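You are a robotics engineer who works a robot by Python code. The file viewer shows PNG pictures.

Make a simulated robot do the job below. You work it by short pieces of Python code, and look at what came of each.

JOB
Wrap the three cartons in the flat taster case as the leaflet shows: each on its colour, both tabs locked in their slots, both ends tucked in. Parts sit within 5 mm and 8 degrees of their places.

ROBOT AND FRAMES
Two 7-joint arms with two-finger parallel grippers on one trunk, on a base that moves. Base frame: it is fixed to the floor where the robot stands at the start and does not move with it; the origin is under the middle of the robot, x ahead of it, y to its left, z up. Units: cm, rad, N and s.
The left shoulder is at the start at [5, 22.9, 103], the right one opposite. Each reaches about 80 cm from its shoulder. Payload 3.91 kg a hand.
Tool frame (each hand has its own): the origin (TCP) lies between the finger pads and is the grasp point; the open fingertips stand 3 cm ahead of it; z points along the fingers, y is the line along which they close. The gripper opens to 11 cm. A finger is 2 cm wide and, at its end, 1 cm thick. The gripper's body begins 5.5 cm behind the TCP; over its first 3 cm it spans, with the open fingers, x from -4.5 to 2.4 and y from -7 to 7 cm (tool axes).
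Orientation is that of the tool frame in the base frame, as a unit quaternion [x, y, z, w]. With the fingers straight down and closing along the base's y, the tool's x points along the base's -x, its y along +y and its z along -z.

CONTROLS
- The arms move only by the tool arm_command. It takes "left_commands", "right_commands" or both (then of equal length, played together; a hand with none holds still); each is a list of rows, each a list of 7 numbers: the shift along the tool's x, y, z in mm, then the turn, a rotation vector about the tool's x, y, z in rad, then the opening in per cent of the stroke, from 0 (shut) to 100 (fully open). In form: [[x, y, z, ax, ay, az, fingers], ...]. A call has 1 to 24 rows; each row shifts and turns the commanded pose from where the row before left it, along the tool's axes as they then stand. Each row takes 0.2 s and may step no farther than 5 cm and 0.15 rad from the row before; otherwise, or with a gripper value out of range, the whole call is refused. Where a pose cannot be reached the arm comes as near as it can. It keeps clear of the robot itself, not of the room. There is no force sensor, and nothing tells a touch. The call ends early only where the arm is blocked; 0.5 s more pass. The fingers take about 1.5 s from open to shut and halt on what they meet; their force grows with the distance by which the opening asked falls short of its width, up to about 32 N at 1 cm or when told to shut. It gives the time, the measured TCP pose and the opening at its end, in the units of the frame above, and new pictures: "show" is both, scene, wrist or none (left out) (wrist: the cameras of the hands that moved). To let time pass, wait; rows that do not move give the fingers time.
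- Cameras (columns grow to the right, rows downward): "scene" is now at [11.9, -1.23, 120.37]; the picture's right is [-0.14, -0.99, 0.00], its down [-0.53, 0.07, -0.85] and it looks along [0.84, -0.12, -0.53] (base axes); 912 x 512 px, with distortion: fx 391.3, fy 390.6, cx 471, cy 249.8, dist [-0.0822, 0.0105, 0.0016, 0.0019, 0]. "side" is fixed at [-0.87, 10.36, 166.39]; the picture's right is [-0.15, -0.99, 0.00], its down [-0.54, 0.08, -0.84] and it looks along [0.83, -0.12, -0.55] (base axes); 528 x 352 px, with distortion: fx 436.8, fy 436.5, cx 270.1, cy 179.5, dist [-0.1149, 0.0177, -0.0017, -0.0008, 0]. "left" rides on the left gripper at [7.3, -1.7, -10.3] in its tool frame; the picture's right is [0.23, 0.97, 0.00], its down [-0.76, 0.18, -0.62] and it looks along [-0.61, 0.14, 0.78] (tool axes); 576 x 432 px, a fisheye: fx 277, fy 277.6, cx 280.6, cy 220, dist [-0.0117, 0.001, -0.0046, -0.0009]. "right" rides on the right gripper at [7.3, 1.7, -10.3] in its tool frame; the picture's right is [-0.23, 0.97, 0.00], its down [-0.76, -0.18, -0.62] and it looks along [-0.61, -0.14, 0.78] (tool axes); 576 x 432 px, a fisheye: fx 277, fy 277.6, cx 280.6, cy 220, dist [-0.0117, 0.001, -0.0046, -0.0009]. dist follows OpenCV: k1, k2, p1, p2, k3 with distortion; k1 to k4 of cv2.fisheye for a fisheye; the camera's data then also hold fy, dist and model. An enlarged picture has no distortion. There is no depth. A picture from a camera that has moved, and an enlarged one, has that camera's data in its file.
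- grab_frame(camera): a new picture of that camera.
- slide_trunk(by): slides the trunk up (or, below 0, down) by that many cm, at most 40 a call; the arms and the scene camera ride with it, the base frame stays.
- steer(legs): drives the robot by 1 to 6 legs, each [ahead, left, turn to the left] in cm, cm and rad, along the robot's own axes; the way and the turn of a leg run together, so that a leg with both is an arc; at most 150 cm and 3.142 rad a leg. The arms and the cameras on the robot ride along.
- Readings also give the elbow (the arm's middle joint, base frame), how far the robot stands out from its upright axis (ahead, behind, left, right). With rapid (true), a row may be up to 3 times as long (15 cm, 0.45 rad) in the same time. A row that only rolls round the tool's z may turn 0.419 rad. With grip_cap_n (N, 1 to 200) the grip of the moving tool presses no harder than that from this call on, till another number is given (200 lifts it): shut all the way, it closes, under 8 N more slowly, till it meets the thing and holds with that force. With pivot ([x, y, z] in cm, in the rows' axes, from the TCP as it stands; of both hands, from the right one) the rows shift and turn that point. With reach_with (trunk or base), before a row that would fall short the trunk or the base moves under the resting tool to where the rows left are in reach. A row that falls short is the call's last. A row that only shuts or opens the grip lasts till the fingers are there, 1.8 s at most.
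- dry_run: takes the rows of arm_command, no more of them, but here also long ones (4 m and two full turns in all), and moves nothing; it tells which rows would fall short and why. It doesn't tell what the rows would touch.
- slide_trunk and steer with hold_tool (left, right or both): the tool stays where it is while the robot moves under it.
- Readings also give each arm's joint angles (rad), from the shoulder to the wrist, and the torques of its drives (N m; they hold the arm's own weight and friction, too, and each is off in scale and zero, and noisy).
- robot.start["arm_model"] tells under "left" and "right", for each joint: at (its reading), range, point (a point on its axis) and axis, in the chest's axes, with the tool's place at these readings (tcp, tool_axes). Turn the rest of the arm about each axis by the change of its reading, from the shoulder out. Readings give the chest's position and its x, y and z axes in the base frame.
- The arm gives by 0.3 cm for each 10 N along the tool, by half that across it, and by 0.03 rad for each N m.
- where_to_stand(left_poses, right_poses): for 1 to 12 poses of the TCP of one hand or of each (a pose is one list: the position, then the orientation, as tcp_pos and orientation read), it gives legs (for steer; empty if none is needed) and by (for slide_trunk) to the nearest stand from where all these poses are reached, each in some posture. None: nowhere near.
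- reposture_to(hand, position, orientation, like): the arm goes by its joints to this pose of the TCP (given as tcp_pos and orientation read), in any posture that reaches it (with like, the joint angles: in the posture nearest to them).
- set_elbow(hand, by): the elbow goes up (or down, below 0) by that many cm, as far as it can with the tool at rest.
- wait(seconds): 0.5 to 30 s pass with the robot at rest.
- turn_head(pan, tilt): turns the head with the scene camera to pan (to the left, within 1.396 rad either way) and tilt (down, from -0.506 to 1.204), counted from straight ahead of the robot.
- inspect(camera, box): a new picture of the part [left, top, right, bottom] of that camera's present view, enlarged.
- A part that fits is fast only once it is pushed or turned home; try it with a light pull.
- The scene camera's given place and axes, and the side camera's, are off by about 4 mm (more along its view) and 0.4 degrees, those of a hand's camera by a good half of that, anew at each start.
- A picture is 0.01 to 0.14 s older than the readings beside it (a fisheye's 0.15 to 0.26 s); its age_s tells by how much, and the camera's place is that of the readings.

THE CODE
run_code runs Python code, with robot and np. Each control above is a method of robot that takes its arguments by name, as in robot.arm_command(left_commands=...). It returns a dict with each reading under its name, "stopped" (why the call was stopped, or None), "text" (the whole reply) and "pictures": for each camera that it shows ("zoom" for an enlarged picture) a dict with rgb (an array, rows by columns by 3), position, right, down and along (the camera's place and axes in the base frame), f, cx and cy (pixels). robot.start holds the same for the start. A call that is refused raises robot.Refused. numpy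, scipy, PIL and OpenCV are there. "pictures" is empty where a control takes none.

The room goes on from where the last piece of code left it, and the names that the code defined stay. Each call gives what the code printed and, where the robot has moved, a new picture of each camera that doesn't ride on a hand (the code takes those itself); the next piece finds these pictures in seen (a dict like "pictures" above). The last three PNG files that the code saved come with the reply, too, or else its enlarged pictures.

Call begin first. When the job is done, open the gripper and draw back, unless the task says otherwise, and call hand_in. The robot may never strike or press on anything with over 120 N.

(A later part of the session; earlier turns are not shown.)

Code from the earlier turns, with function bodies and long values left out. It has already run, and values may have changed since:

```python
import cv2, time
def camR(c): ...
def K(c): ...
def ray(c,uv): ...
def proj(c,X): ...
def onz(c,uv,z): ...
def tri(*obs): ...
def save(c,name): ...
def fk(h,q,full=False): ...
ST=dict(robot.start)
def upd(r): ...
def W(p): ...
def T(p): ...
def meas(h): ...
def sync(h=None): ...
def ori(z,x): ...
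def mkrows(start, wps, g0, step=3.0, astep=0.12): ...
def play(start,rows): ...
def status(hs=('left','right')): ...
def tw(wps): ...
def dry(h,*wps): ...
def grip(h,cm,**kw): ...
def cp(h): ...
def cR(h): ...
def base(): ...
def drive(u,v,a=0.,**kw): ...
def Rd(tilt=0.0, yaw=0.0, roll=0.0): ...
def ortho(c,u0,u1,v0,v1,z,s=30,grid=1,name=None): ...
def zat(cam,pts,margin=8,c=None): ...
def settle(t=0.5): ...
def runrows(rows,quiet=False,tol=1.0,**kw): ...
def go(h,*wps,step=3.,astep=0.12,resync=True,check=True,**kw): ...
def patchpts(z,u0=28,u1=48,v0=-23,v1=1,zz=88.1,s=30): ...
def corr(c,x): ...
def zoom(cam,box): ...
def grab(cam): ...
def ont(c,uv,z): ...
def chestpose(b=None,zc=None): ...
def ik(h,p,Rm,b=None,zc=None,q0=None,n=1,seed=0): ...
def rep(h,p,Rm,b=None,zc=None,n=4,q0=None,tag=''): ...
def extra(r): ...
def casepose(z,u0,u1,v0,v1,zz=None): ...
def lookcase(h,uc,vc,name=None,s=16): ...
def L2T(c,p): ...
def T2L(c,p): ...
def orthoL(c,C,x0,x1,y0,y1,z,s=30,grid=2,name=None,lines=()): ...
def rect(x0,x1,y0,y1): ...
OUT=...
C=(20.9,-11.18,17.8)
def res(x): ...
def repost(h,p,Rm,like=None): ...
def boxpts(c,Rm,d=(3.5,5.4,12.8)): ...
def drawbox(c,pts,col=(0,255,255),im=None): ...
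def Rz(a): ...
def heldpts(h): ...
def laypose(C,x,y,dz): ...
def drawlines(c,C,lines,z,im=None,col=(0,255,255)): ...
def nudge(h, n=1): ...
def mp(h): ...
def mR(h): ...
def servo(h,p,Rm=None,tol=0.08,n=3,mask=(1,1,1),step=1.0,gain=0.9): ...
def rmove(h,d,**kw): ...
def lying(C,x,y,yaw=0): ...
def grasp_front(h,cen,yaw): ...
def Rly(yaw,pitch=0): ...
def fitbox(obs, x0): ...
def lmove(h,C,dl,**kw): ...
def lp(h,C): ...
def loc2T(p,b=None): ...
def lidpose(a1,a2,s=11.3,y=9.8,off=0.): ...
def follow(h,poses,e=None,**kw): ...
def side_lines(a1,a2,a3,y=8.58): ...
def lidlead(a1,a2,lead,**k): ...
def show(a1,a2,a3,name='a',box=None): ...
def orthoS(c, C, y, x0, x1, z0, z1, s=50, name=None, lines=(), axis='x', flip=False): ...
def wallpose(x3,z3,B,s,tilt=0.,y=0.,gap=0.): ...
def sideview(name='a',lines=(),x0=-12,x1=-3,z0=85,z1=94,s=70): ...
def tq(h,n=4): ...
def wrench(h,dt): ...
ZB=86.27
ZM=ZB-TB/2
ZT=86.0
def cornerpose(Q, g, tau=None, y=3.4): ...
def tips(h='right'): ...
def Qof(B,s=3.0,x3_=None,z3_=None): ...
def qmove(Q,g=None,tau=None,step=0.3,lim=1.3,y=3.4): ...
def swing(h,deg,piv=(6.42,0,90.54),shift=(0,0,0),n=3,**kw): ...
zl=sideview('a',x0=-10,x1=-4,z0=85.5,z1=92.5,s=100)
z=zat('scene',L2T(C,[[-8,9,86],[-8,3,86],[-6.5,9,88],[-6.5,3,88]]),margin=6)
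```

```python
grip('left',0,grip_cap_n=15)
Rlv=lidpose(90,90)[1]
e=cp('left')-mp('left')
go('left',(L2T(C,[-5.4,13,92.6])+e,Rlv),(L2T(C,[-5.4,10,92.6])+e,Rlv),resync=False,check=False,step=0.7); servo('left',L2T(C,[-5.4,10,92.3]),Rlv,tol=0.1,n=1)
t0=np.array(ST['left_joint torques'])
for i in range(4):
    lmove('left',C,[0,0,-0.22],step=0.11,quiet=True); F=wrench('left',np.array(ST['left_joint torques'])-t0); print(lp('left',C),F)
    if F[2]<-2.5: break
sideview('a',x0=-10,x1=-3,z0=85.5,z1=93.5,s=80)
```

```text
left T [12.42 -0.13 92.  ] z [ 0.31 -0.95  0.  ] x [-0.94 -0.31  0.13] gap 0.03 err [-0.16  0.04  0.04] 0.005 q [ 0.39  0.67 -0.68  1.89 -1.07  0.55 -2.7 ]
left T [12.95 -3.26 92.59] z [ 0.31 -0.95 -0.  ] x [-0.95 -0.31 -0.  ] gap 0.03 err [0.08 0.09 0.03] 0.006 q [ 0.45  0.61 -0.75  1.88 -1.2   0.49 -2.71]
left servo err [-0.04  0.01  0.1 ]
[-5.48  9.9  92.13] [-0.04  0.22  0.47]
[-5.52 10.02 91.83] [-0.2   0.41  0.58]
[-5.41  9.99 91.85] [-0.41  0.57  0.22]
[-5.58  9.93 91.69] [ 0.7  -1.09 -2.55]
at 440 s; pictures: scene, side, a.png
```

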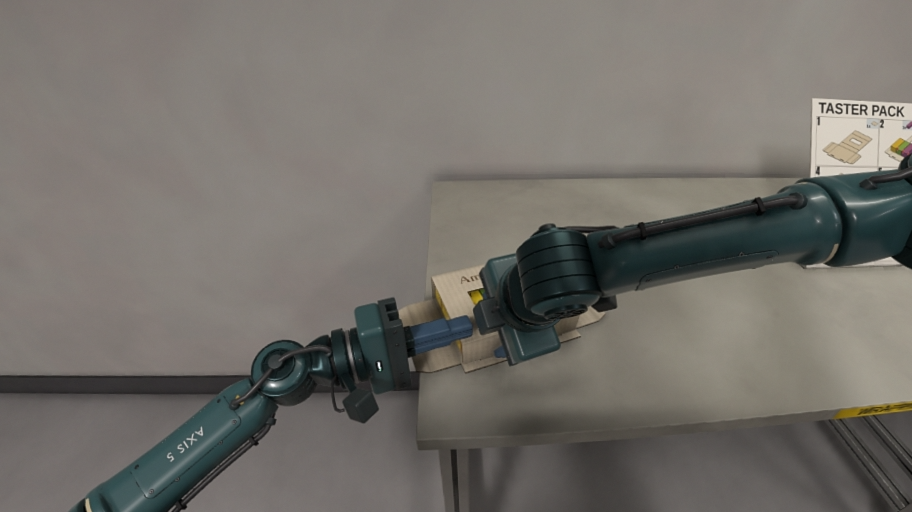

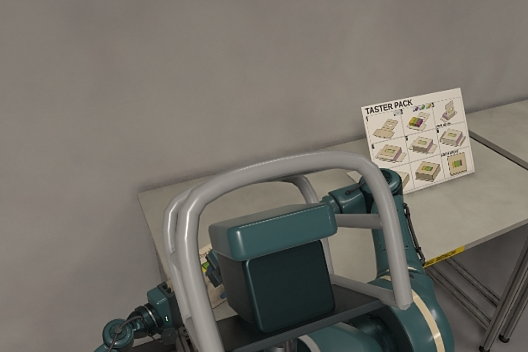

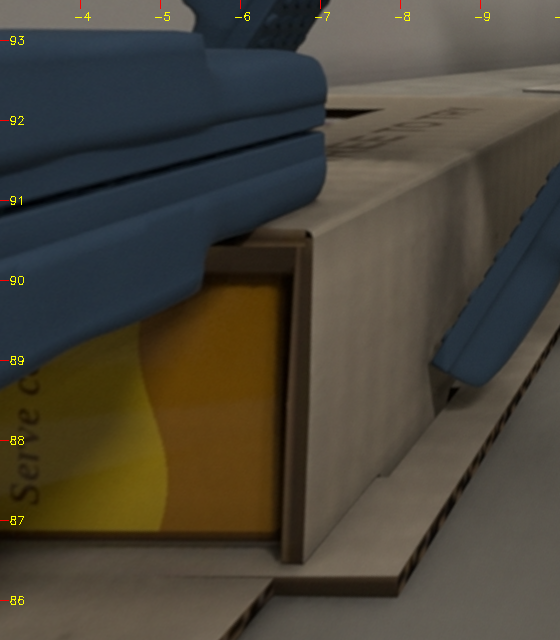

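```python
lmove('right',C,[0,0,0.2],step=0.1,tol=1.6); grip('right',6.4,tol=1.6); settle(1.0); print(tips())
t=mR('right')[:,2]; rmove('right',-t*2+[0,0,0.5],step=0.5); rmove('right',-t*3+[0,0,3],step=1.5); settle(1.0)
sideview('a',x0=-10,x1=-3,z0=85.5,z1=93.5,s=80)
z=zat('right',L2T(C,[[-9,9,86],[-9,-9,86],[0,9,91],[0,-9,91]])); save(z,'b')
```

```text
right T [ 13.9  -10.04  91.43] z [ 0.51  0.16 -0.84] x [ 0.31 -0.95 -0.  ] gap 5.45 err [-0.2  -0.04  0.36] 0.001 q [ 1.75  0.55 -1.9   2.07  1.01 -1.13 -0.18]
right T [13.99 -9.9  91.18] z [ 0.51  0.16 -0.84] x [ 0.31 -0.95  0.  ] gap 6.45 err [-0.1   0.11  0.11] 0.002 q [ 1.75  0.55 -1.9   2.07  1.01 -1.13 -0.17]
(array([-7.25,  3.34, 86.95]), array([-1.8 ,  3.34, 90.41]))
right T [ 13.06 -10.19  93.34] z [ 0.51  0.17 -0.84] x [ 0.31 -0.95  0.  ] gap 6.45 err [-0.01  0.14  0.08] 0.004 q [ 1.79  0.57 -1.87  2.12  1.06 -1.17 -0.18]
right T [ 11.44 -10.92  98.94] z [ 0.51  0.16 -0.84] x [ 0.31 -0.95 -0.  ] gap 6.45 err [-0.11 -0.1   0.15] 0.001 q [ 1.91  0.61 -1.79  2.18  1.23 -1.23 -0.22]
at 445 s; pictures: scene, side, a.png, b.png
```

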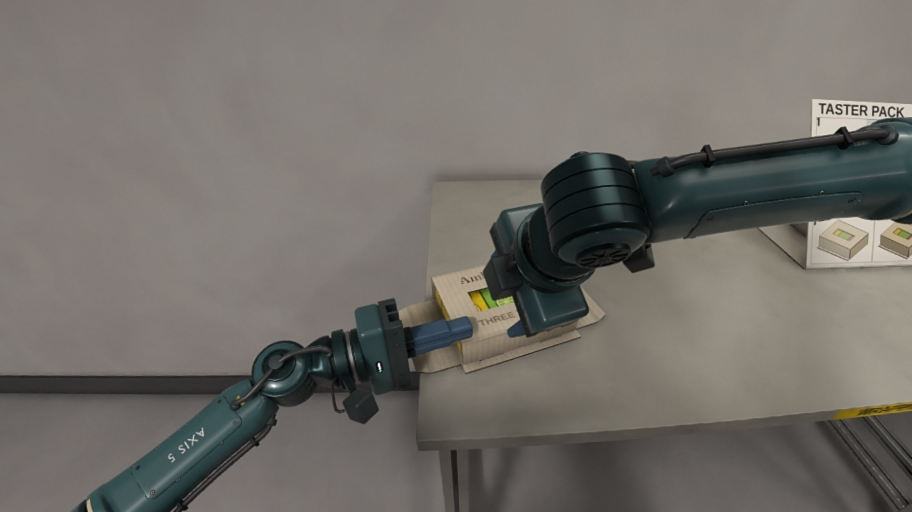

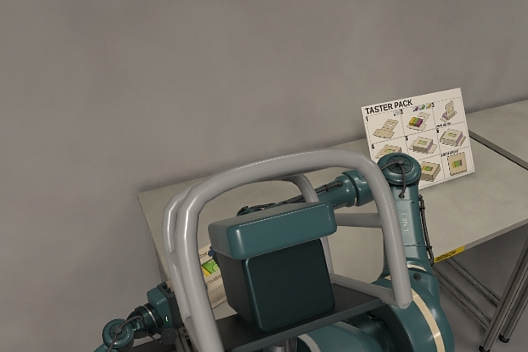

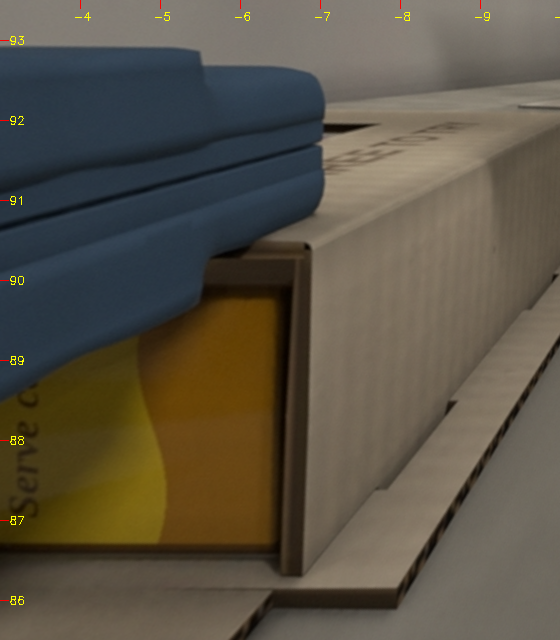

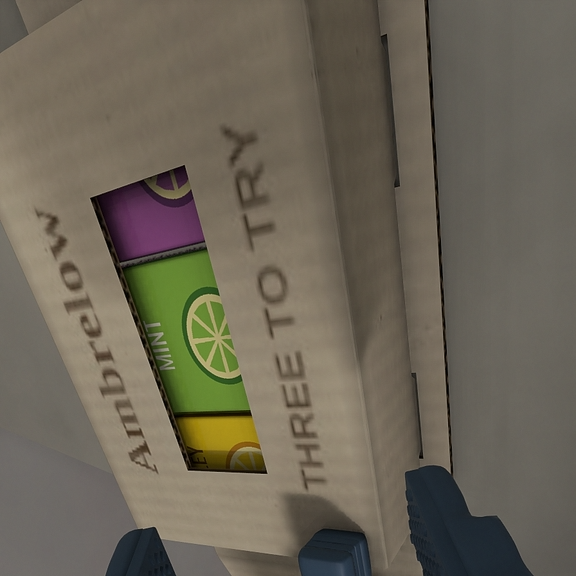

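```python
lmove('left',C,[0,0,0.6],step=0.1); settle(2.0); sideview('a',x0=-10,x1=-3,z0=85.5,z1=93.5,s=70)
lmove('left',C,[0,0,1.5],step=0.3); settle(3.0); sideview('b',x0=-10,x1=-3,z0=85.5,z1=93.5,s=70)
```

```text
left T [12.78 -3.34 92.  ] z [ 0.3  -0.95 -0.  ] x [-0.95 -0.3   0.  ] gap 0.03 err [ 0.13  0.05 -0.02] 0.004 q [ 0.43  0.59 -0.74  1.87 -1.19  0.51 -2.75]
left T [12.69 -3.4  93.63] z [ 0.3  -0.95 -0.  ] x [-0.95 -0.3  -0.  ] gap 0.03 err [ 0.04 -0.    0.11] 0.004 q [ 0.47  0.62 -0.76  1.9  -1.21  0.49 -2.68]
at 453 s; pictures: scene, side, a.png, b.png
```

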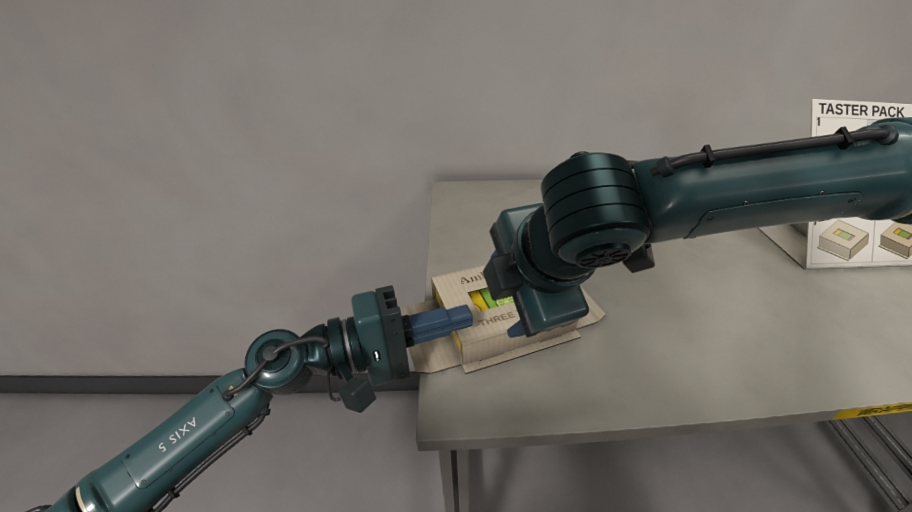

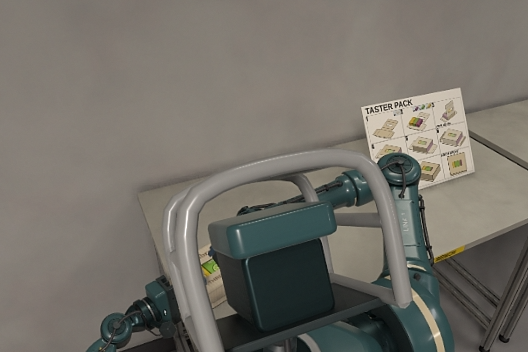

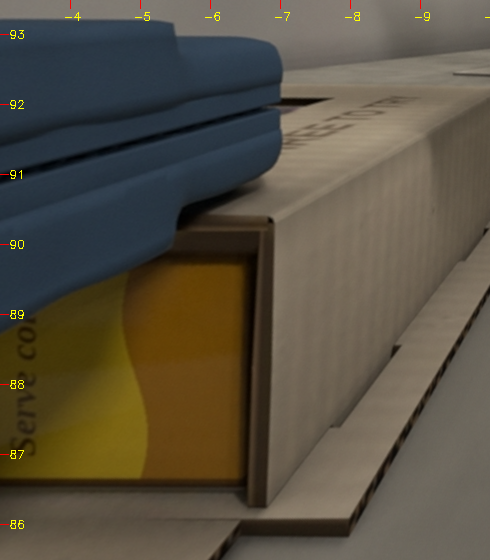

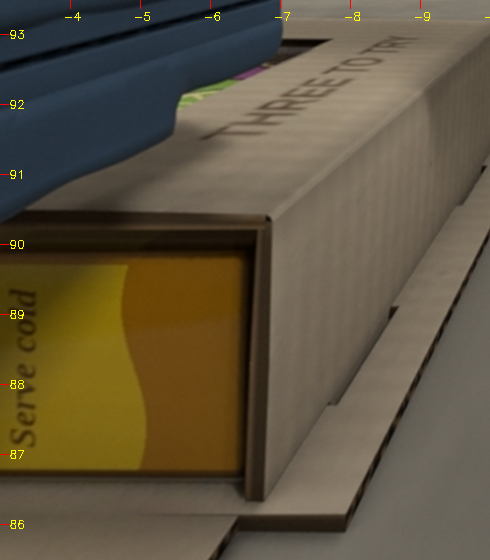

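```python
lmove('left',C,[0,10,5],step=2); rmove('right',[0,0,8],step=2)
drive(-25,-3,base()[2]); upd(robot.turn_head(pan=-0.25,tilt=0.8)); sync()
go('right',(L2T(C,[2,0,106]),Rd(0,C[2],0),100)); settle()
zr=zat('right',L2T(C,[[-9,15,86],[-9,-15,86],[7,15,86],[7,-15,86]])); orthoL(zr,C,-10,10,-16,16,ZB,s=28,name='a',lines=OUT[:3]+OUT[4:6])
orthoL(zr,C,-10,10,-12,12,90.67,s=36,name='b',grid=1)
S=grab('scene'); ortho(S,-4,12,-45,5,ZT,s=18,name='c',grid=2);
```

```text
left T [ 9.71  6.04 98.52] z [ 0.3  -0.95 -0.  ] x [-0.95 -0.3  -0.  ] gap 0.03 err [ 0.12 -0.09 -0.  ] 0.004 q [ 0.31  0.89 -0.48  2.08 -0.98  0.6  -2.71]
right T [ 11.28 -10.83 106.83] z [ 0.51  0.16 -0.84] x [ 0.3  -0.95 -0.  ] gap 6.45 err [-0.26  0.    0.04] 0.003 q [ 2.03  0.62 -1.66  2.11  1.45 -1.33 -0.33]
base [-24.94  -2.3    0.  ] chest [-25.08  -2.39 111.52]
right T [ 22.6  -10.46 105.89] z [-0. -0. -1.] x [-0.95 -0.31  0.  ] gap 10.99 err [-0.2   0.11 -0.11] 0.005 q [ 1.96  0.42 -1.7   1.51  1.93 -1.64  0.78]
at 463 s; pictures: scene, side, a.png, b.png, c.png
```

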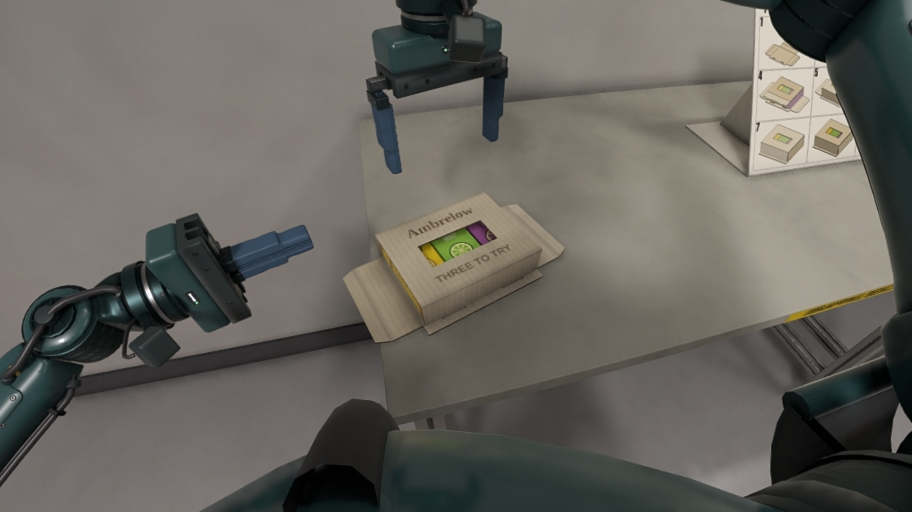

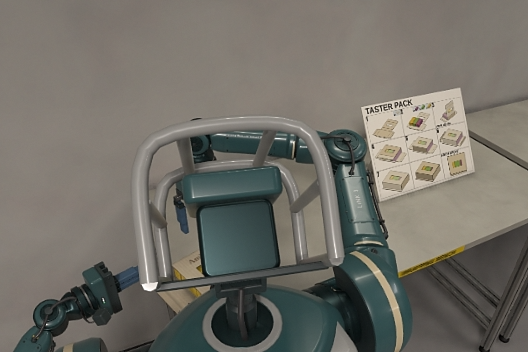

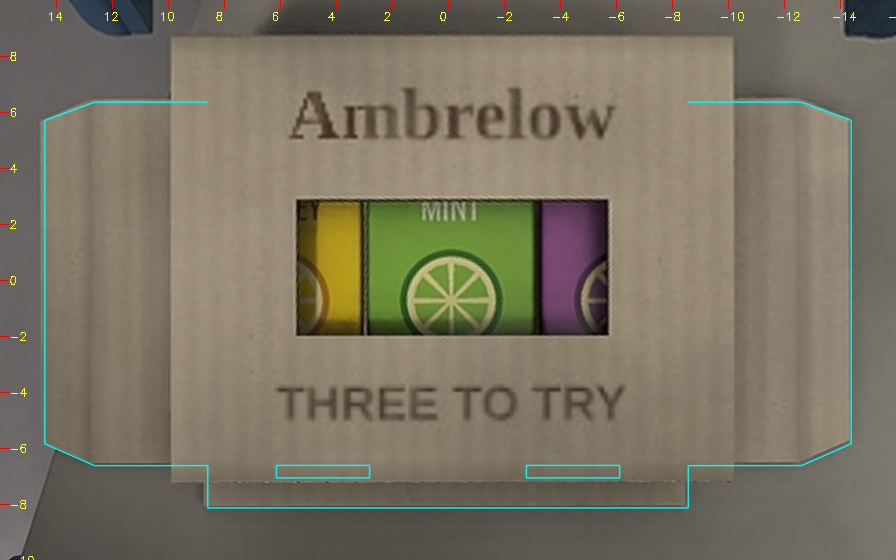

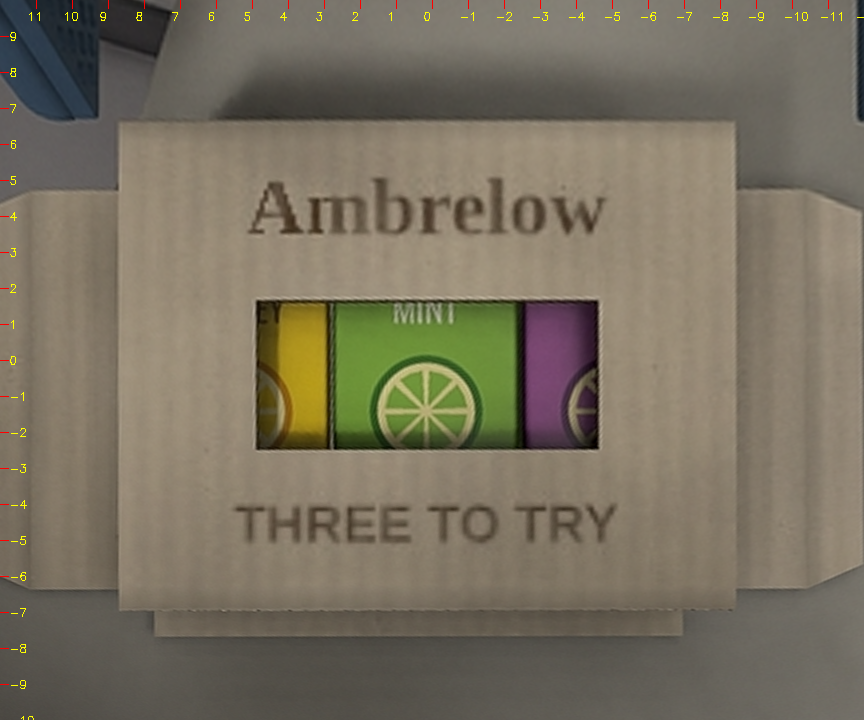

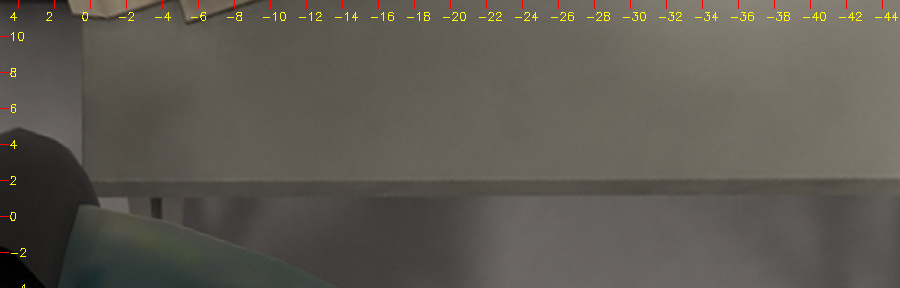

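```python
def pushpose(Ck,x=7.85,z=89.75): return L2T(Ck,[x,0,z]),Rd(-4,Ck[2],0)
go('right',(L2T(C,[9.3,0,98]),Rd(-4,C[2],0),91),step=2); servo('right',L2T(C,[9.3,0,98]),Rd(-4,C[2],0),tol=0.15,n=1)
follow('right',[pushpose(C,9.3)],step=1.0); print(lp('right',C))
Cs=[np.array(C)]
for i in range(11):
    c_=Cs[-1].copy(); a=np.radians(c_[2]-0.81); c_[:2]-=np.array([np.cos(a),np.sin(a)])*1.0; c_[2]-=17.8/11; Cs.append(c_)
print(Cs[-1])
follow('right',[pushpose(c_) for c_ in Cs],step=0.34); settle()
C2=tuple(Cs[-1])
zs=zat('right',L2T(C2,[[-9,12,86],[-9,-12,86],[4,12,86],[4,-12,86]])); orthoL(zs,C2,-12,8,-14,14,90.67,s=30,name='a',grid=1,lines=[rect(-6.95,6.65,-8.57,8.57),rect(-2.47,1.67,-4.77,4.77)]);
```

```text
right T [29.62 -8.28 97.82] z [-0.07 -0.02 -1.  ] x [-0.95 -0.3   0.07] gap 10.03 err [-0.14  0.05 -0.18] 0.004 q [ 1.77  0.21 -1.76  1.1   1.85 -1.59  0.56]
right servo err [-0.01 -0.11  0.04]
right T [29.6  -8.25 89.9 ] z [-0.07 -0.02 -1.  ] x [-0.95 -0.3   0.07] gap 10.03 err [-0.29  0.03  0.03] 0.004 q [ 1.65  0.21 -1.82  1.12  1.78 -1.46  0.57]
[ 9.18  0.14 89.9 ]
[ 10.08 -12.87   0.  ]
right T [ 18.09 -12.98  89.52] z [-0.06  0.   -1.  ] x [-1.   -0.01  0.06] gap 10.03 err [-0.13 -0.07 -0.2 ] 0.01 q [ 1.75  0.55 -1.88  1.79  1.73 -1.35  1.19]
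at 478 s; pictures: scene, side, a.png
```

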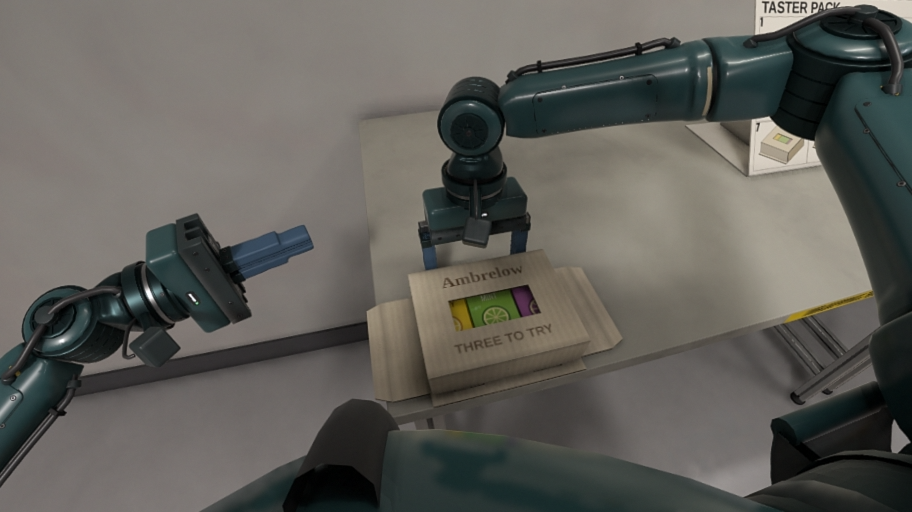

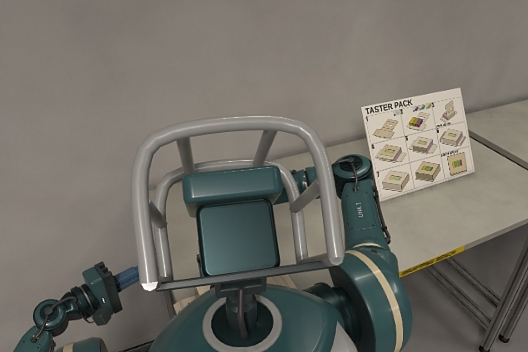

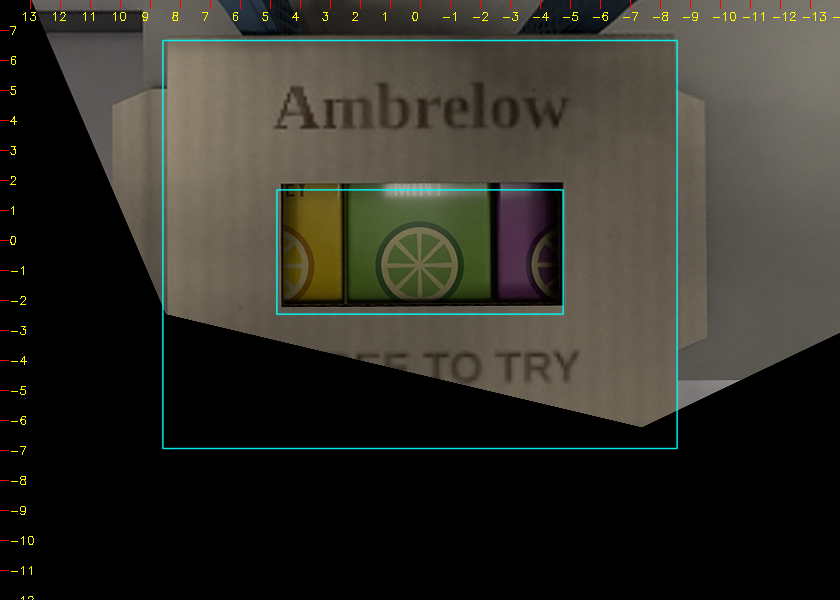

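```python
rmove('right',[-4.4,0,0.1],step=0.25); rmove('right',[1.2,0,0],step=0.4); rmove('right',[0.5,0,9],step=1.5)
go('right',([9,-13,104],Rd(0,0,0),100),resync=False); settle()
def packpose(h,Cg,zl=90.67,name=None):
    z=zat(h,L2T(Cg,[[-9,11,zl],[-9,-11,zl],[7,11,zl],[7,-11,zl]])); s=40
    im=orthoL(z,Cg,-5,4,-7,7,zl,s=s); hsv=cv2.cvtColor(im,cv2.COLOR_RGB2HSV).astype(int)
    ref=np.median(im[10:30].reshape(-1,3),0); a=im.astype(float); ch=a/a.sum(2,keepdims=True).clip(1); 
    m=((np.linalg.norm(ch-ref/ref.sum(),axis=2)>0.06)|(a.sum(2)<0.5*ref.sum())).astype(np.uint8)
    m=cv2.morphologyEx(cv2.morphologyEx(m,cv2.MORPH_OPEN,np.ones((3,3))),cv2.MORPH_CLOSE,np.ones((25,25)))
    cs,_=cv2.findContours(m,cv2.RETR_EXTERNAL,cv2.CHAIN_APPROX_NONE); (px,py),(w,hh),an=cv2.minAreaRect(max(cs,key=cv2.contourArea))
    if w<hh: w,hh,an=hh,w,an-90
    an=(an+90)%180-90
    cen=L2T(Cg,[4-(py+.5)/s,7-(px+.5)/s,0]); yaw=Cg[2]-an
    Cn=(cen[0]+0.4*np.cos(np.radians(yaw)),cen[1]+0.4*np.sin(np.radians(yaw)),yaw); print('window',round(w/s,2),round(hh/s,2),'pose',np.array(Cn))
    if name: orthoL(z,Cn,-10,8,-15,15,zl,s=28,name=name,grid=1,lines=[rect(-6.95,6.65,-8.57,8.57),rect(-2.47,1.67,-4.77,4.77)])
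    return Cn,z
C,zr=packpose('right',(5.9,-12.9,0),name='a'); orthoL(zr,C,-10,8,-16,16,ZB,s=28,name='b',grid=1,lines=OUT[:1]+OUT[4:6]);
```

```text
right T [ 13.76 -13.08  89.83] z [-0.06  0.   -1.  ] x [-1.   -0.01  0.06] gap 10.03 err [-0.06 -0.17  0.01] 0.008 q [ 1.76  0.59 -1.9   1.97  1.7  -1.33  1.32]
right T [ 14.93 -13.11  89.78] z [-0.07 -0.   -1.  ] x [-1.   -0.01  0.07] gap 10.03 err [-0.09 -0.21 -0.04] 0.007 q [ 1.75  0.58 -1.89  1.92  1.71 -1.34  1.28]
right T [ 15.4  -13.02  98.79] z [-0.06  0.   -1.  ] x [-1.   -0.01  0.06] gap 10.03 err [-0.11 -0.12 -0.03] 0.008 q [ 1.92  0.59 -1.78  1.88  1.91 -1.5   1.24]
right T [  8.73 -12.9  103.76] z [ 0. -0. -1.] x [-1.   -0.01 -0.  ] gap 11.0 err [-0.27  0.1  -0.24] 0.008 q [ 2.06  0.65 -1.7   2.12  1.99 -1.52  1.44]
window 9.52 4.15 pose [  5.56 -13.02   0.  ]
at 487 s; pictures: scene, side, a.png, b.png
```

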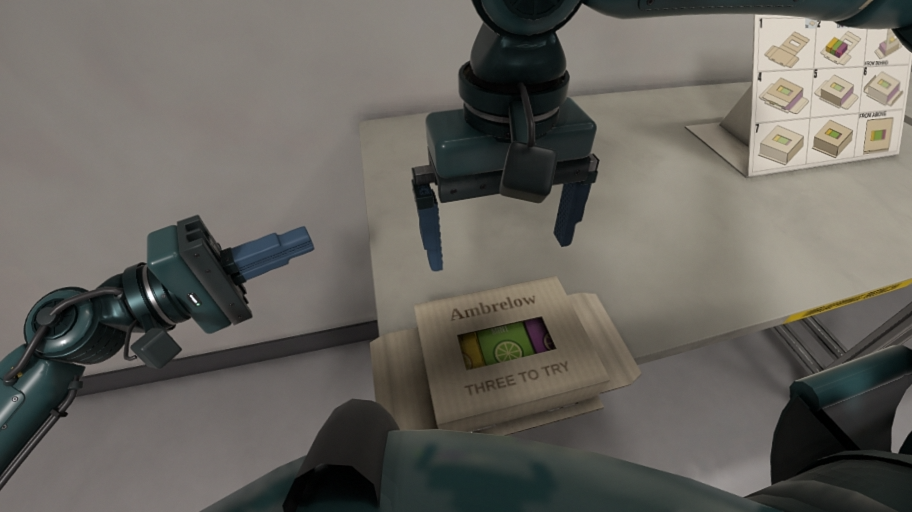

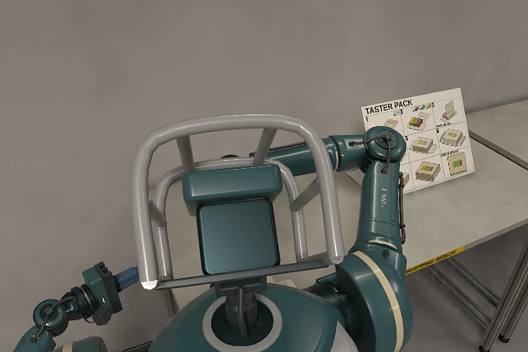

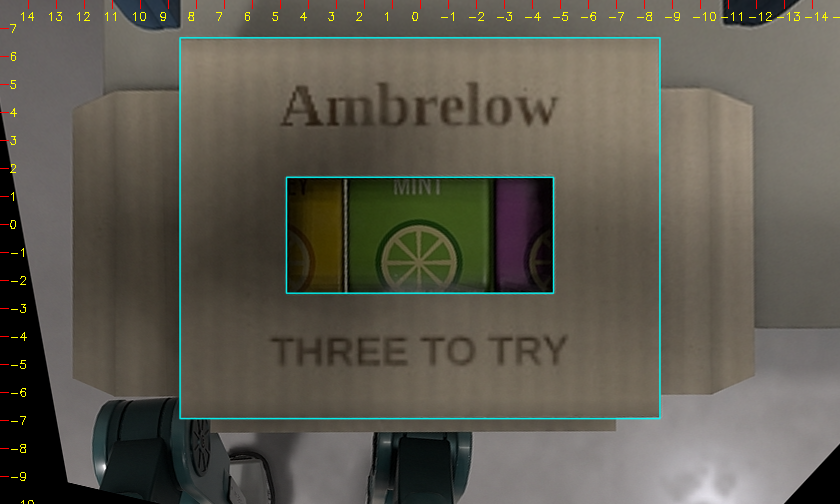

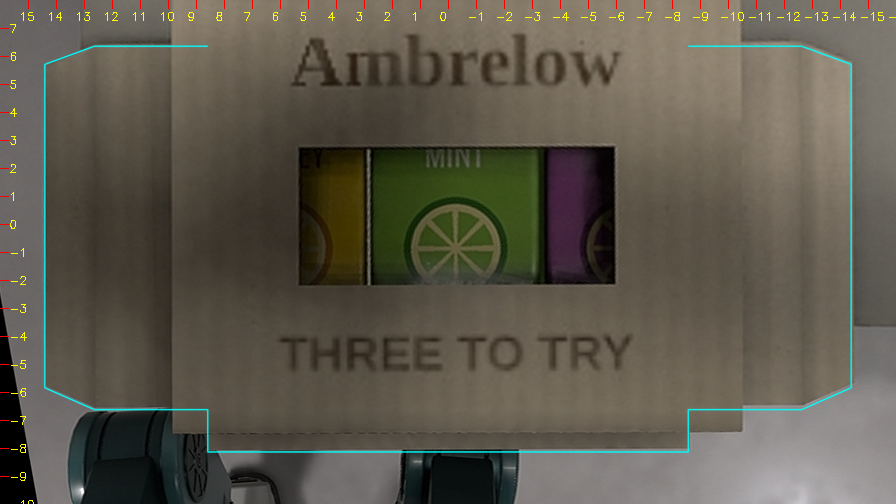

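```python
C=(5.58,-13.02,0.2)
Y4,H4,LT=8.58,4.04,1.76
def flappts(sg,a4,a5):
    A=np.radians(a4);B=np.radians(a4+a5)
    c4=np.array([sg*Y4,ZM]); c5=c4+H4*np.array([sg*np.cos(A),np.sin(A)]); d=np.array([sg*np.cos(B),np.sin(B)])
    return c4,c5,d
def flapline(sg,a4,a5,x=-6.63):
    c4,c5,d=flappts(sg,a4,a5); return np.array([[x,*c4],[x,*c5],[x,*(c5+d*LT)]])
def tuckpose(sg,a4,a5,s=1.4,xt=-4.3,lead=0.):
    c4,c5,d=flappts(sg,a4,a5); d2=flappts(sg,a4,a5+lead)[2]; q=c5+d*s
    return L2T(C,[xt-3,q[0],q[1]]),Rz(C[2])@ori([1,0,0],[0,d2[0],d2[1]])
def presspose(sg,Q,g,tau=8.,x=0.):
    # Q=(y,z) of the outer finger's inner tip edge; the tool leans outward by tau; camera toward the robot
    a=np.radians(tau); t=np.array([0,-sg*np.sin(a),-np.cos(a)]); c=np.array([0,-sg*np.cos(a),np.sin(a)])
    return L2T(C,np.array([x,Q[0],Q[1]])+c*g/2-t*3),Rz(C[2])@ori(t,[-1,0,0])
for b,zc in (([-50,-3,0],106),([-48,-3,0],110),([-48,-13,0],110)):
  for q0 in ([0.5,.8,-.8,2.1,-.3,-1.3,0.],[0.5,.8,-.8,2.1,-.3,-1.3,-2.5]):
    q=q0; out=[]
    for a in ((0,0),(3,50),(3,95),(40,100)):
        e,m,q,pts=ik('left',*tuckpose(1,*a),b,zc,q0=q); out.append((round(float(e),1),round(float(m),2)))
        if a in((0,0),(40,100)): print('   ',q,pts[3].round(0))
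    print(b,zc,out)
  rep('right',*presspose(1,(10,90.3),7),b,zc,n=1,q0=ST['right_joint angles'])
```

```text
[ 0.29  0.24 -0.96  1.99 -0.98 -1.11 -0.41] [-35.  26.  77.]
    [ 1.01  0.31 -1.61  1.98 -0.57 -1.67 -2.47] [-19.  28.  90.]
[-50, -3, 0] 106 [(0.0, 0.53), (0.0, 0.51), (0.0, 0.53), (0.0, 0.33)]
    [ 0.23  0.2  -0.89  1.99 -1.   -1.05 -0.45] [-37.  25.  76.]
    [ 1.01  0.31 -1.61  1.98 -0.57 -1.67 -2.47] [-19.  28.  90.]
[-50, -3, 0] 106 [(0.0, 0.53), (0.0, 0.51), (0.0, 0.53), (0.0, 0.33)]
 right err 0.00 mar 0.32 [ 1.77  0.06 -1.7   0.98  1.71 -1.69  0.9 ] elbow [-14. -26. 112.] wrist [  6.  -3. 113.]
    [ 0.21  0.26 -0.99  1.94 -1.11 -1.08 -0.29] [-36.  26.  81.]
    [ 0.79  0.31 -1.53  1.95 -0.77 -1.6  -2.52] [-22.  28.  89.]
[-48, -3, 0] 110 [(0.0, 0.57), (0.0, 0.55), (0.0, 0.57), (0.0, 0.41)]
    [ 0.14  0.22 -0.92  1.94 -1.14 -1.01 -0.33] [-37.  25.  80.]
    [ 0.79  0.31 -1.53  1.95 -0.77 -1.6  -2.52] [-22.  28.  89.]
[-48, -3, 0] 110 [(0.0, 0.57), (0.0, 0.55), (0.0, 0.57), (0.0, 0.41)]
 right err 0.00 mar 0.38 [ 1.71  0.12 -1.72  1.14  1.67 -1.63  1.  ] elbow [-12. -28. 114.] wrist [  6.  -3. 113.]
    [ 0.16  0.58 -0.89  2.1  -1.   -1.01 -0.16] [-38.  26.  84.]
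    [ 0.77  0.66 -1.51  2.15 -0.76 -1.48 -2.42] [-25.  27.  92.]
[-48, -13, 0] 110 [(0.0, 0.41), (0.0, 0.38), (0.0, 0.39), (0.0, 0.37)]
    [-0.07  0.36 -0.6   2.1  -1.03 -0.75 -0.37] [-43.  20.  81.]
    [ 0.77  0.66 -1.51  2.15 -0.76 -1.48 -2.42] [-25.  27.  92.]
[-48, -13, 0] 110 [(0.0, 0.41), (0.0, 0.38), (0.0, 0.39), (0.0, 0.37)]
 right err 0.00 mar 0.17 [ 1.65 -0.23 -1.63  0.72  1.6  -1.69  0.95] elbow [-13. -27. 112.] wrist [  6.  -3. 113.]
at 487 s; pictures: none, as the robot has not moved
```

```python
rmove('left',[0,6,3],step=2)
drive(-56,-3,0); drive(-56,-23,0); sync(); status()
p,Rm=tuckpose(-1,0,0,xt=-14); p[2]+=6
q=rep('right',p,Rm,n=1,q0=[0.3,.4,-1.0,2.0,-1.0,-1.1,-0.3])
repost('right',p,Rm,q); upd(robot.turn_head(pan=0.1,tilt=0.7)); print(T(ST['right_elbow']))
```

```text
left T [ 16.68  13.81 101.47] z [ 0.3  -0.95 -0.  ] x [-0.95 -0.3   0.  ] gap 0.03 err [ 0.03 -0.13  0.01] 0.0 q [ 0.21  0.99 -0.26  2.06 -0.81  0.74 -2.76]
base [-56.24  -3.14   0.  ] chest [-55.95  -3.08 111.7 ]
base [-55.93 -22.39  -0.  ] chest [-55.82 -22.67 111.69]
left T [-14.01  -6.69 101.5 ] z [ 0.3  -0.96 -0.  ] x [-0.96 -0.3  -0.  ] gap 0.03 err [0. 0. 0.] 0.0 q [ 0.21  0.99 -0.26  2.06 -0.81  0.74 -2.76]
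right T [-21.92 -33.35 103.82] z [-0. -0. -1.] x [-1. -0.  0.] gap 11.0 err [0. 0. 0.] 0.0 q [ 2.06  0.65 -1.7   2.12  1.99 -1.52  1.44]
 right err 0.00 mar 0.41 [ 0.16  0.24 -0.93  2.1  -1.04 -1.09 -0.47] elbow [-45. -51.  82.] wrist [-30. -27.  92.]
right T [-11.37 -27.09  92.12] z [ 1.  0. -0.] x [ 0. -1.  0.] gap 11.0 err [0. 0. 0.] 0.0 q [ 0.87  0.45 -1.63  2.1  -0.73 -1.67 -0.02]
[-29.09 -57.06  93.42]
at 499 s; pictures: scene, side
```

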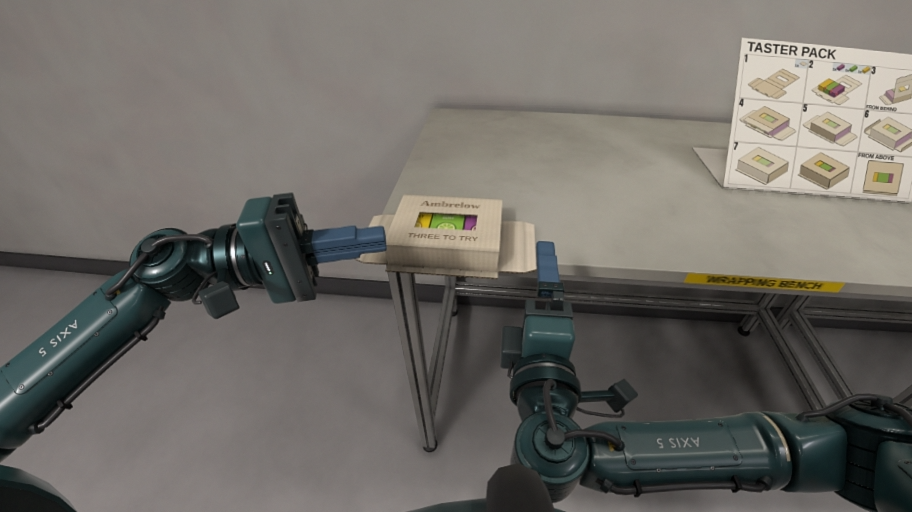

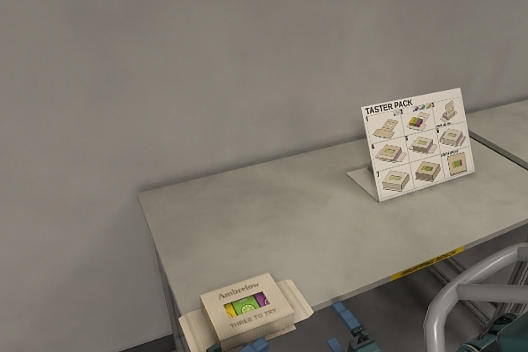

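```python
def endview(h,sg,name='a',lines=(),x=-6.63,y0=7,y1=16,z0=84,z1=92.5,s=70):
    ya,yb=sorted((sg*y0,sg*y1))
    z=zat(h,L2T(C,[[x,ya,z0],[x,yb,z0],[x,ya,z1],[x,yb,z1]]),margin=4)
    orthoS(z,C,x,ya,yb,z0,z1,s=s,name=name,lines=[np.array(l)[:,1:] for l in lines],axis='y',flip=True); return z
p,Rm=tuckpose(-1,0,0,xt=-12); go('right',(p,Rm,18),step=2)
p,Rm=tuckpose(-1,0,0,xt=-7.6); go('right',(p,Rm),step=1.5); servo('right',p,Rm,tol=0.1,n=2); settle()
z=zat('scene',L2T(C,[[-12,-6,85],[-12,-18,85],[7,-6,91],[7,-18,86]])); save(drawlines(z,C,OUT[:1]+OUT[5:6]+[[(-6.63,-12.62),(6.35,-12.62)]],ZB),'b')
endview('right',-1,'a',[flapline(-1,0,0)],z0=83,z1=91);
```

```text
right T [ -9.5  -27.05  86.25] z [1. 0. 0.] x [ 0. -1. -0.] gap 7.66 err [-0.13  0.05  0.11] 0.006 q [ 0.81  0.43 -1.66  1.91 -0.8  -1.56  0.13]
right T [ -5.11 -27.08  86.07] z [ 1.  0. -0.] x [ 0. -1. -0.] gap 3.19 err [-0.14 -0.   -0.07] 0.004 q [ 0.86  0.41 -1.63  1.79 -0.74 -1.46  0.17]
right servo err [ 0.14 -0.13  0.13]
at 503 s; pictures: scene, side, b.png, a.png
```

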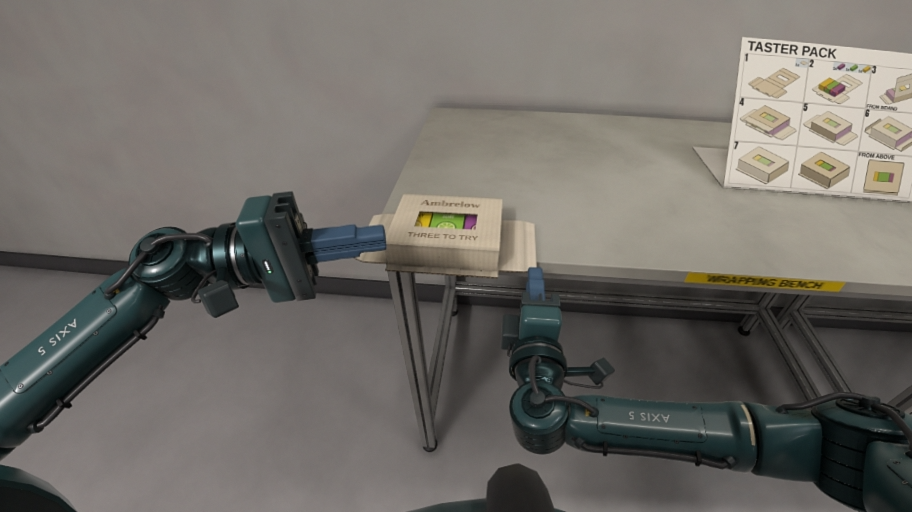

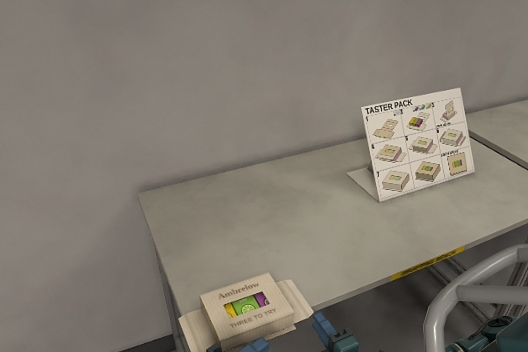

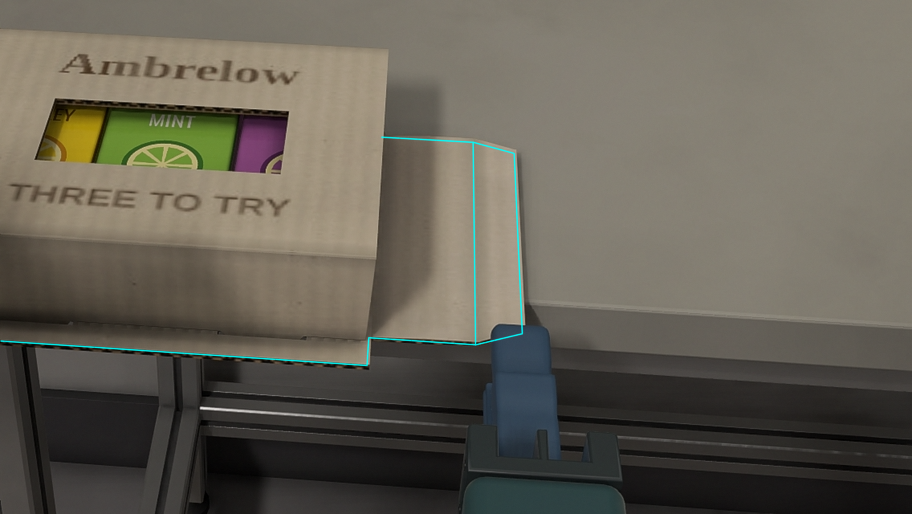

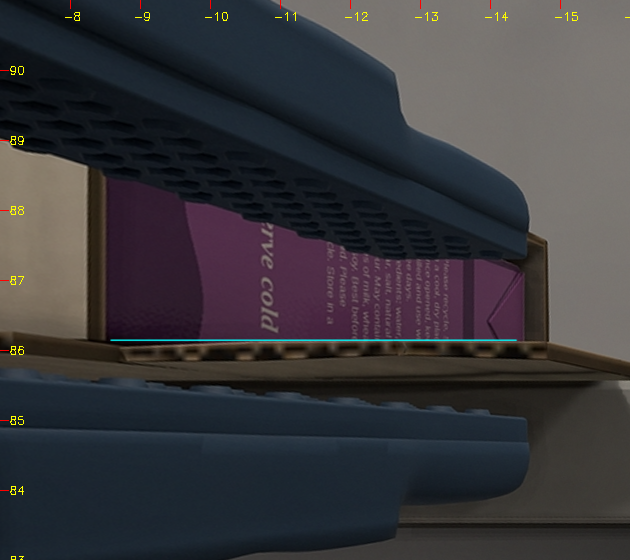

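```python
follow('right',[tuckpose(-1,0,0,xt=-4.4)],step=0.6); servo('right',*tuckpose(-1,0,0,xt=-4.35),tol=0.12,n=2); print(lp('right',C))
grip('right',0,grip_cap_n=30); settle(); print(lp('right',C))
eR=cp('right')-mp('right'); t0=np.array(ST['right_joint torques'])
follow('right',[tuckpose(-1,a4,a5,xt=-4.35) for a4,a5 in ((3,0),(4,15),(4,30),(4,45))],e=eR,step=0.3); settle(); print(np.array(ST['right_joint torques'])-t0)
z=zat('scene',L2T(C,[[-12,-6,85],[-12,-18,85],[7,-6,91],[7,-18,86]])); save(drawlines(z,C,OUT[:1]+[flapline(-1,4,45),flapline(-1,4,45,6.35)],ZB),'b')
endview('right',-1,'a',[flapline(-1,4,45)],z0=83,z1=91);
```

```text
right T [ -1.72 -27.09  86.  ] z [ 1. -0.  0.] x [-0. -1. -0.] gap 2.01 err [ 0.   -0.05 -0.05] 0.005 q [ 0.9   0.39 -1.61  1.68 -0.7  -1.38  0.21]
right servo err [-0.03 -0.13  0.03]
[ -7.38 -14.15  86.17]
right T [ -1.76 -27.19  86.2 ] z [ 1. -0.  0.] x [-0. -1. -0.] gap 0.19 err [-0.08 -0.05  0.02] 0.005 q [ 0.9   0.39 -1.61  1.68 -0.7  -1.38  0.21]
[ -7.39 -14.15  86.2 ]
right T [ -1.6  -26.56  87.41] z [1. 0. 0.] x [-0.   -0.66  0.75] gap 0.2 err [ 0.04 -0.04 -0.05] 0.008 q [ 1.08  0.36 -1.8   1.7  -0.56 -1.49 -0.54]
[ 0.84 -0.34  0.37 -0.77  0.15  0.45 -0.17]
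at 512 s; pictures: scene, side, b.png, a.png
```

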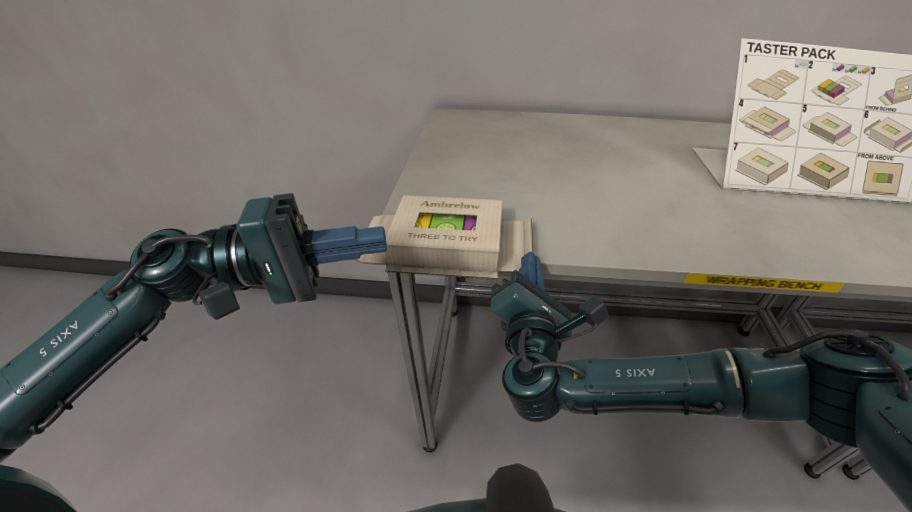

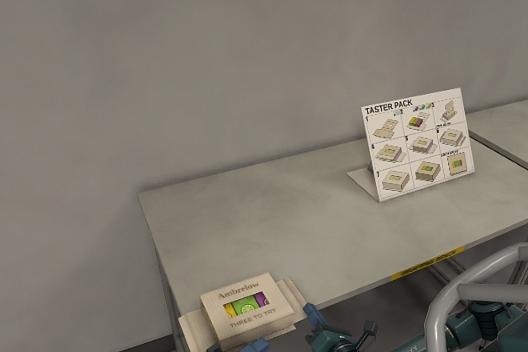

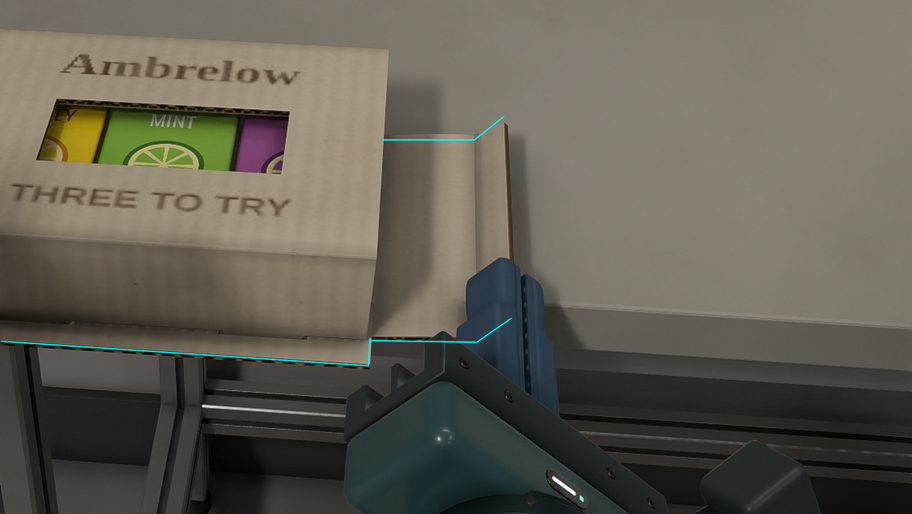

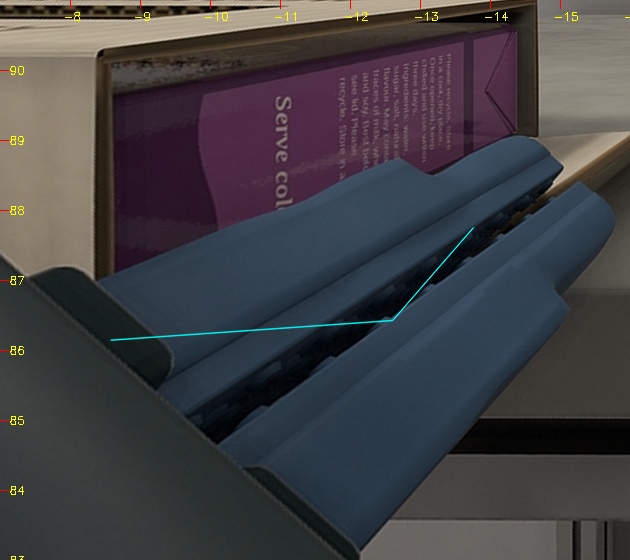

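```python
follow('right',[tuckpose(-1,a4,a5,xt=-4.35) for a4,a5 in ((4,60),(4,75),(4,85),(4,94))],e=eR,step=0.3); settle(1.5); print(np.array(ST['right_joint torques'])-t0)
RB=L2T(C,[[-12,-6,85],[-12,-18,85],[7,-6,91],[7,-18,86]])
z=zat('scene',RB); save(drawlines(z,C,OUT[:1]+[flapline(-1,4,94,6.35)],ZB),'b')
grip('right',3.6); settle(1.0)
lmove('right',C,[-4.5,0,0],step=0.8); grip('right',9); settle(1.0)
endview('right',-1,'a',[flapline(-1,2,a) for a in (50,60,70)],z0=84,z1=91);
```

```text
right T [ -1.78 -25.48  87.93] z [1.   0.01 0.01] x [-0.01  0.13  0.99] gap 0.19 err [-0.13 -0.07  0.14] 0.008 q [ 1.25  0.28 -2.    1.7  -0.41 -1.58 -1.26]
[ 1.2  -0.1   0.32 -0.96  0.03 -0.29 -0.06]
right T [ -1.82 -25.47  87.92] z [ 1.    0.01 -0.  ] x [0.   0.13 0.99] gap 3.57 err [-0.17 -0.06  0.13] 0.007 q [ 1.26  0.28 -2.    1.7  -0.4  -1.58 -1.26]
right T [ -6.02 -25.44  87.83] z [ 1.    0.01 -0.  ] x [0.   0.13 0.99] gap 3.57 err [ 0.13 -0.01  0.04] 0.007 q [ 1.24  0.28 -2.04  1.83 -0.42 -1.71 -1.28]
right T [ -6.02 -25.44  87.82] z [ 1.  0. -0.] x [0.   0.14 0.99] gap 9.03 err [ 0.13 -0.01  0.03] 0.004 q [ 1.24  0.28 -2.04  1.83 -0.42 -1.71 -1.28]
at 523 s; pictures: scene, side, b.png, a.png
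```

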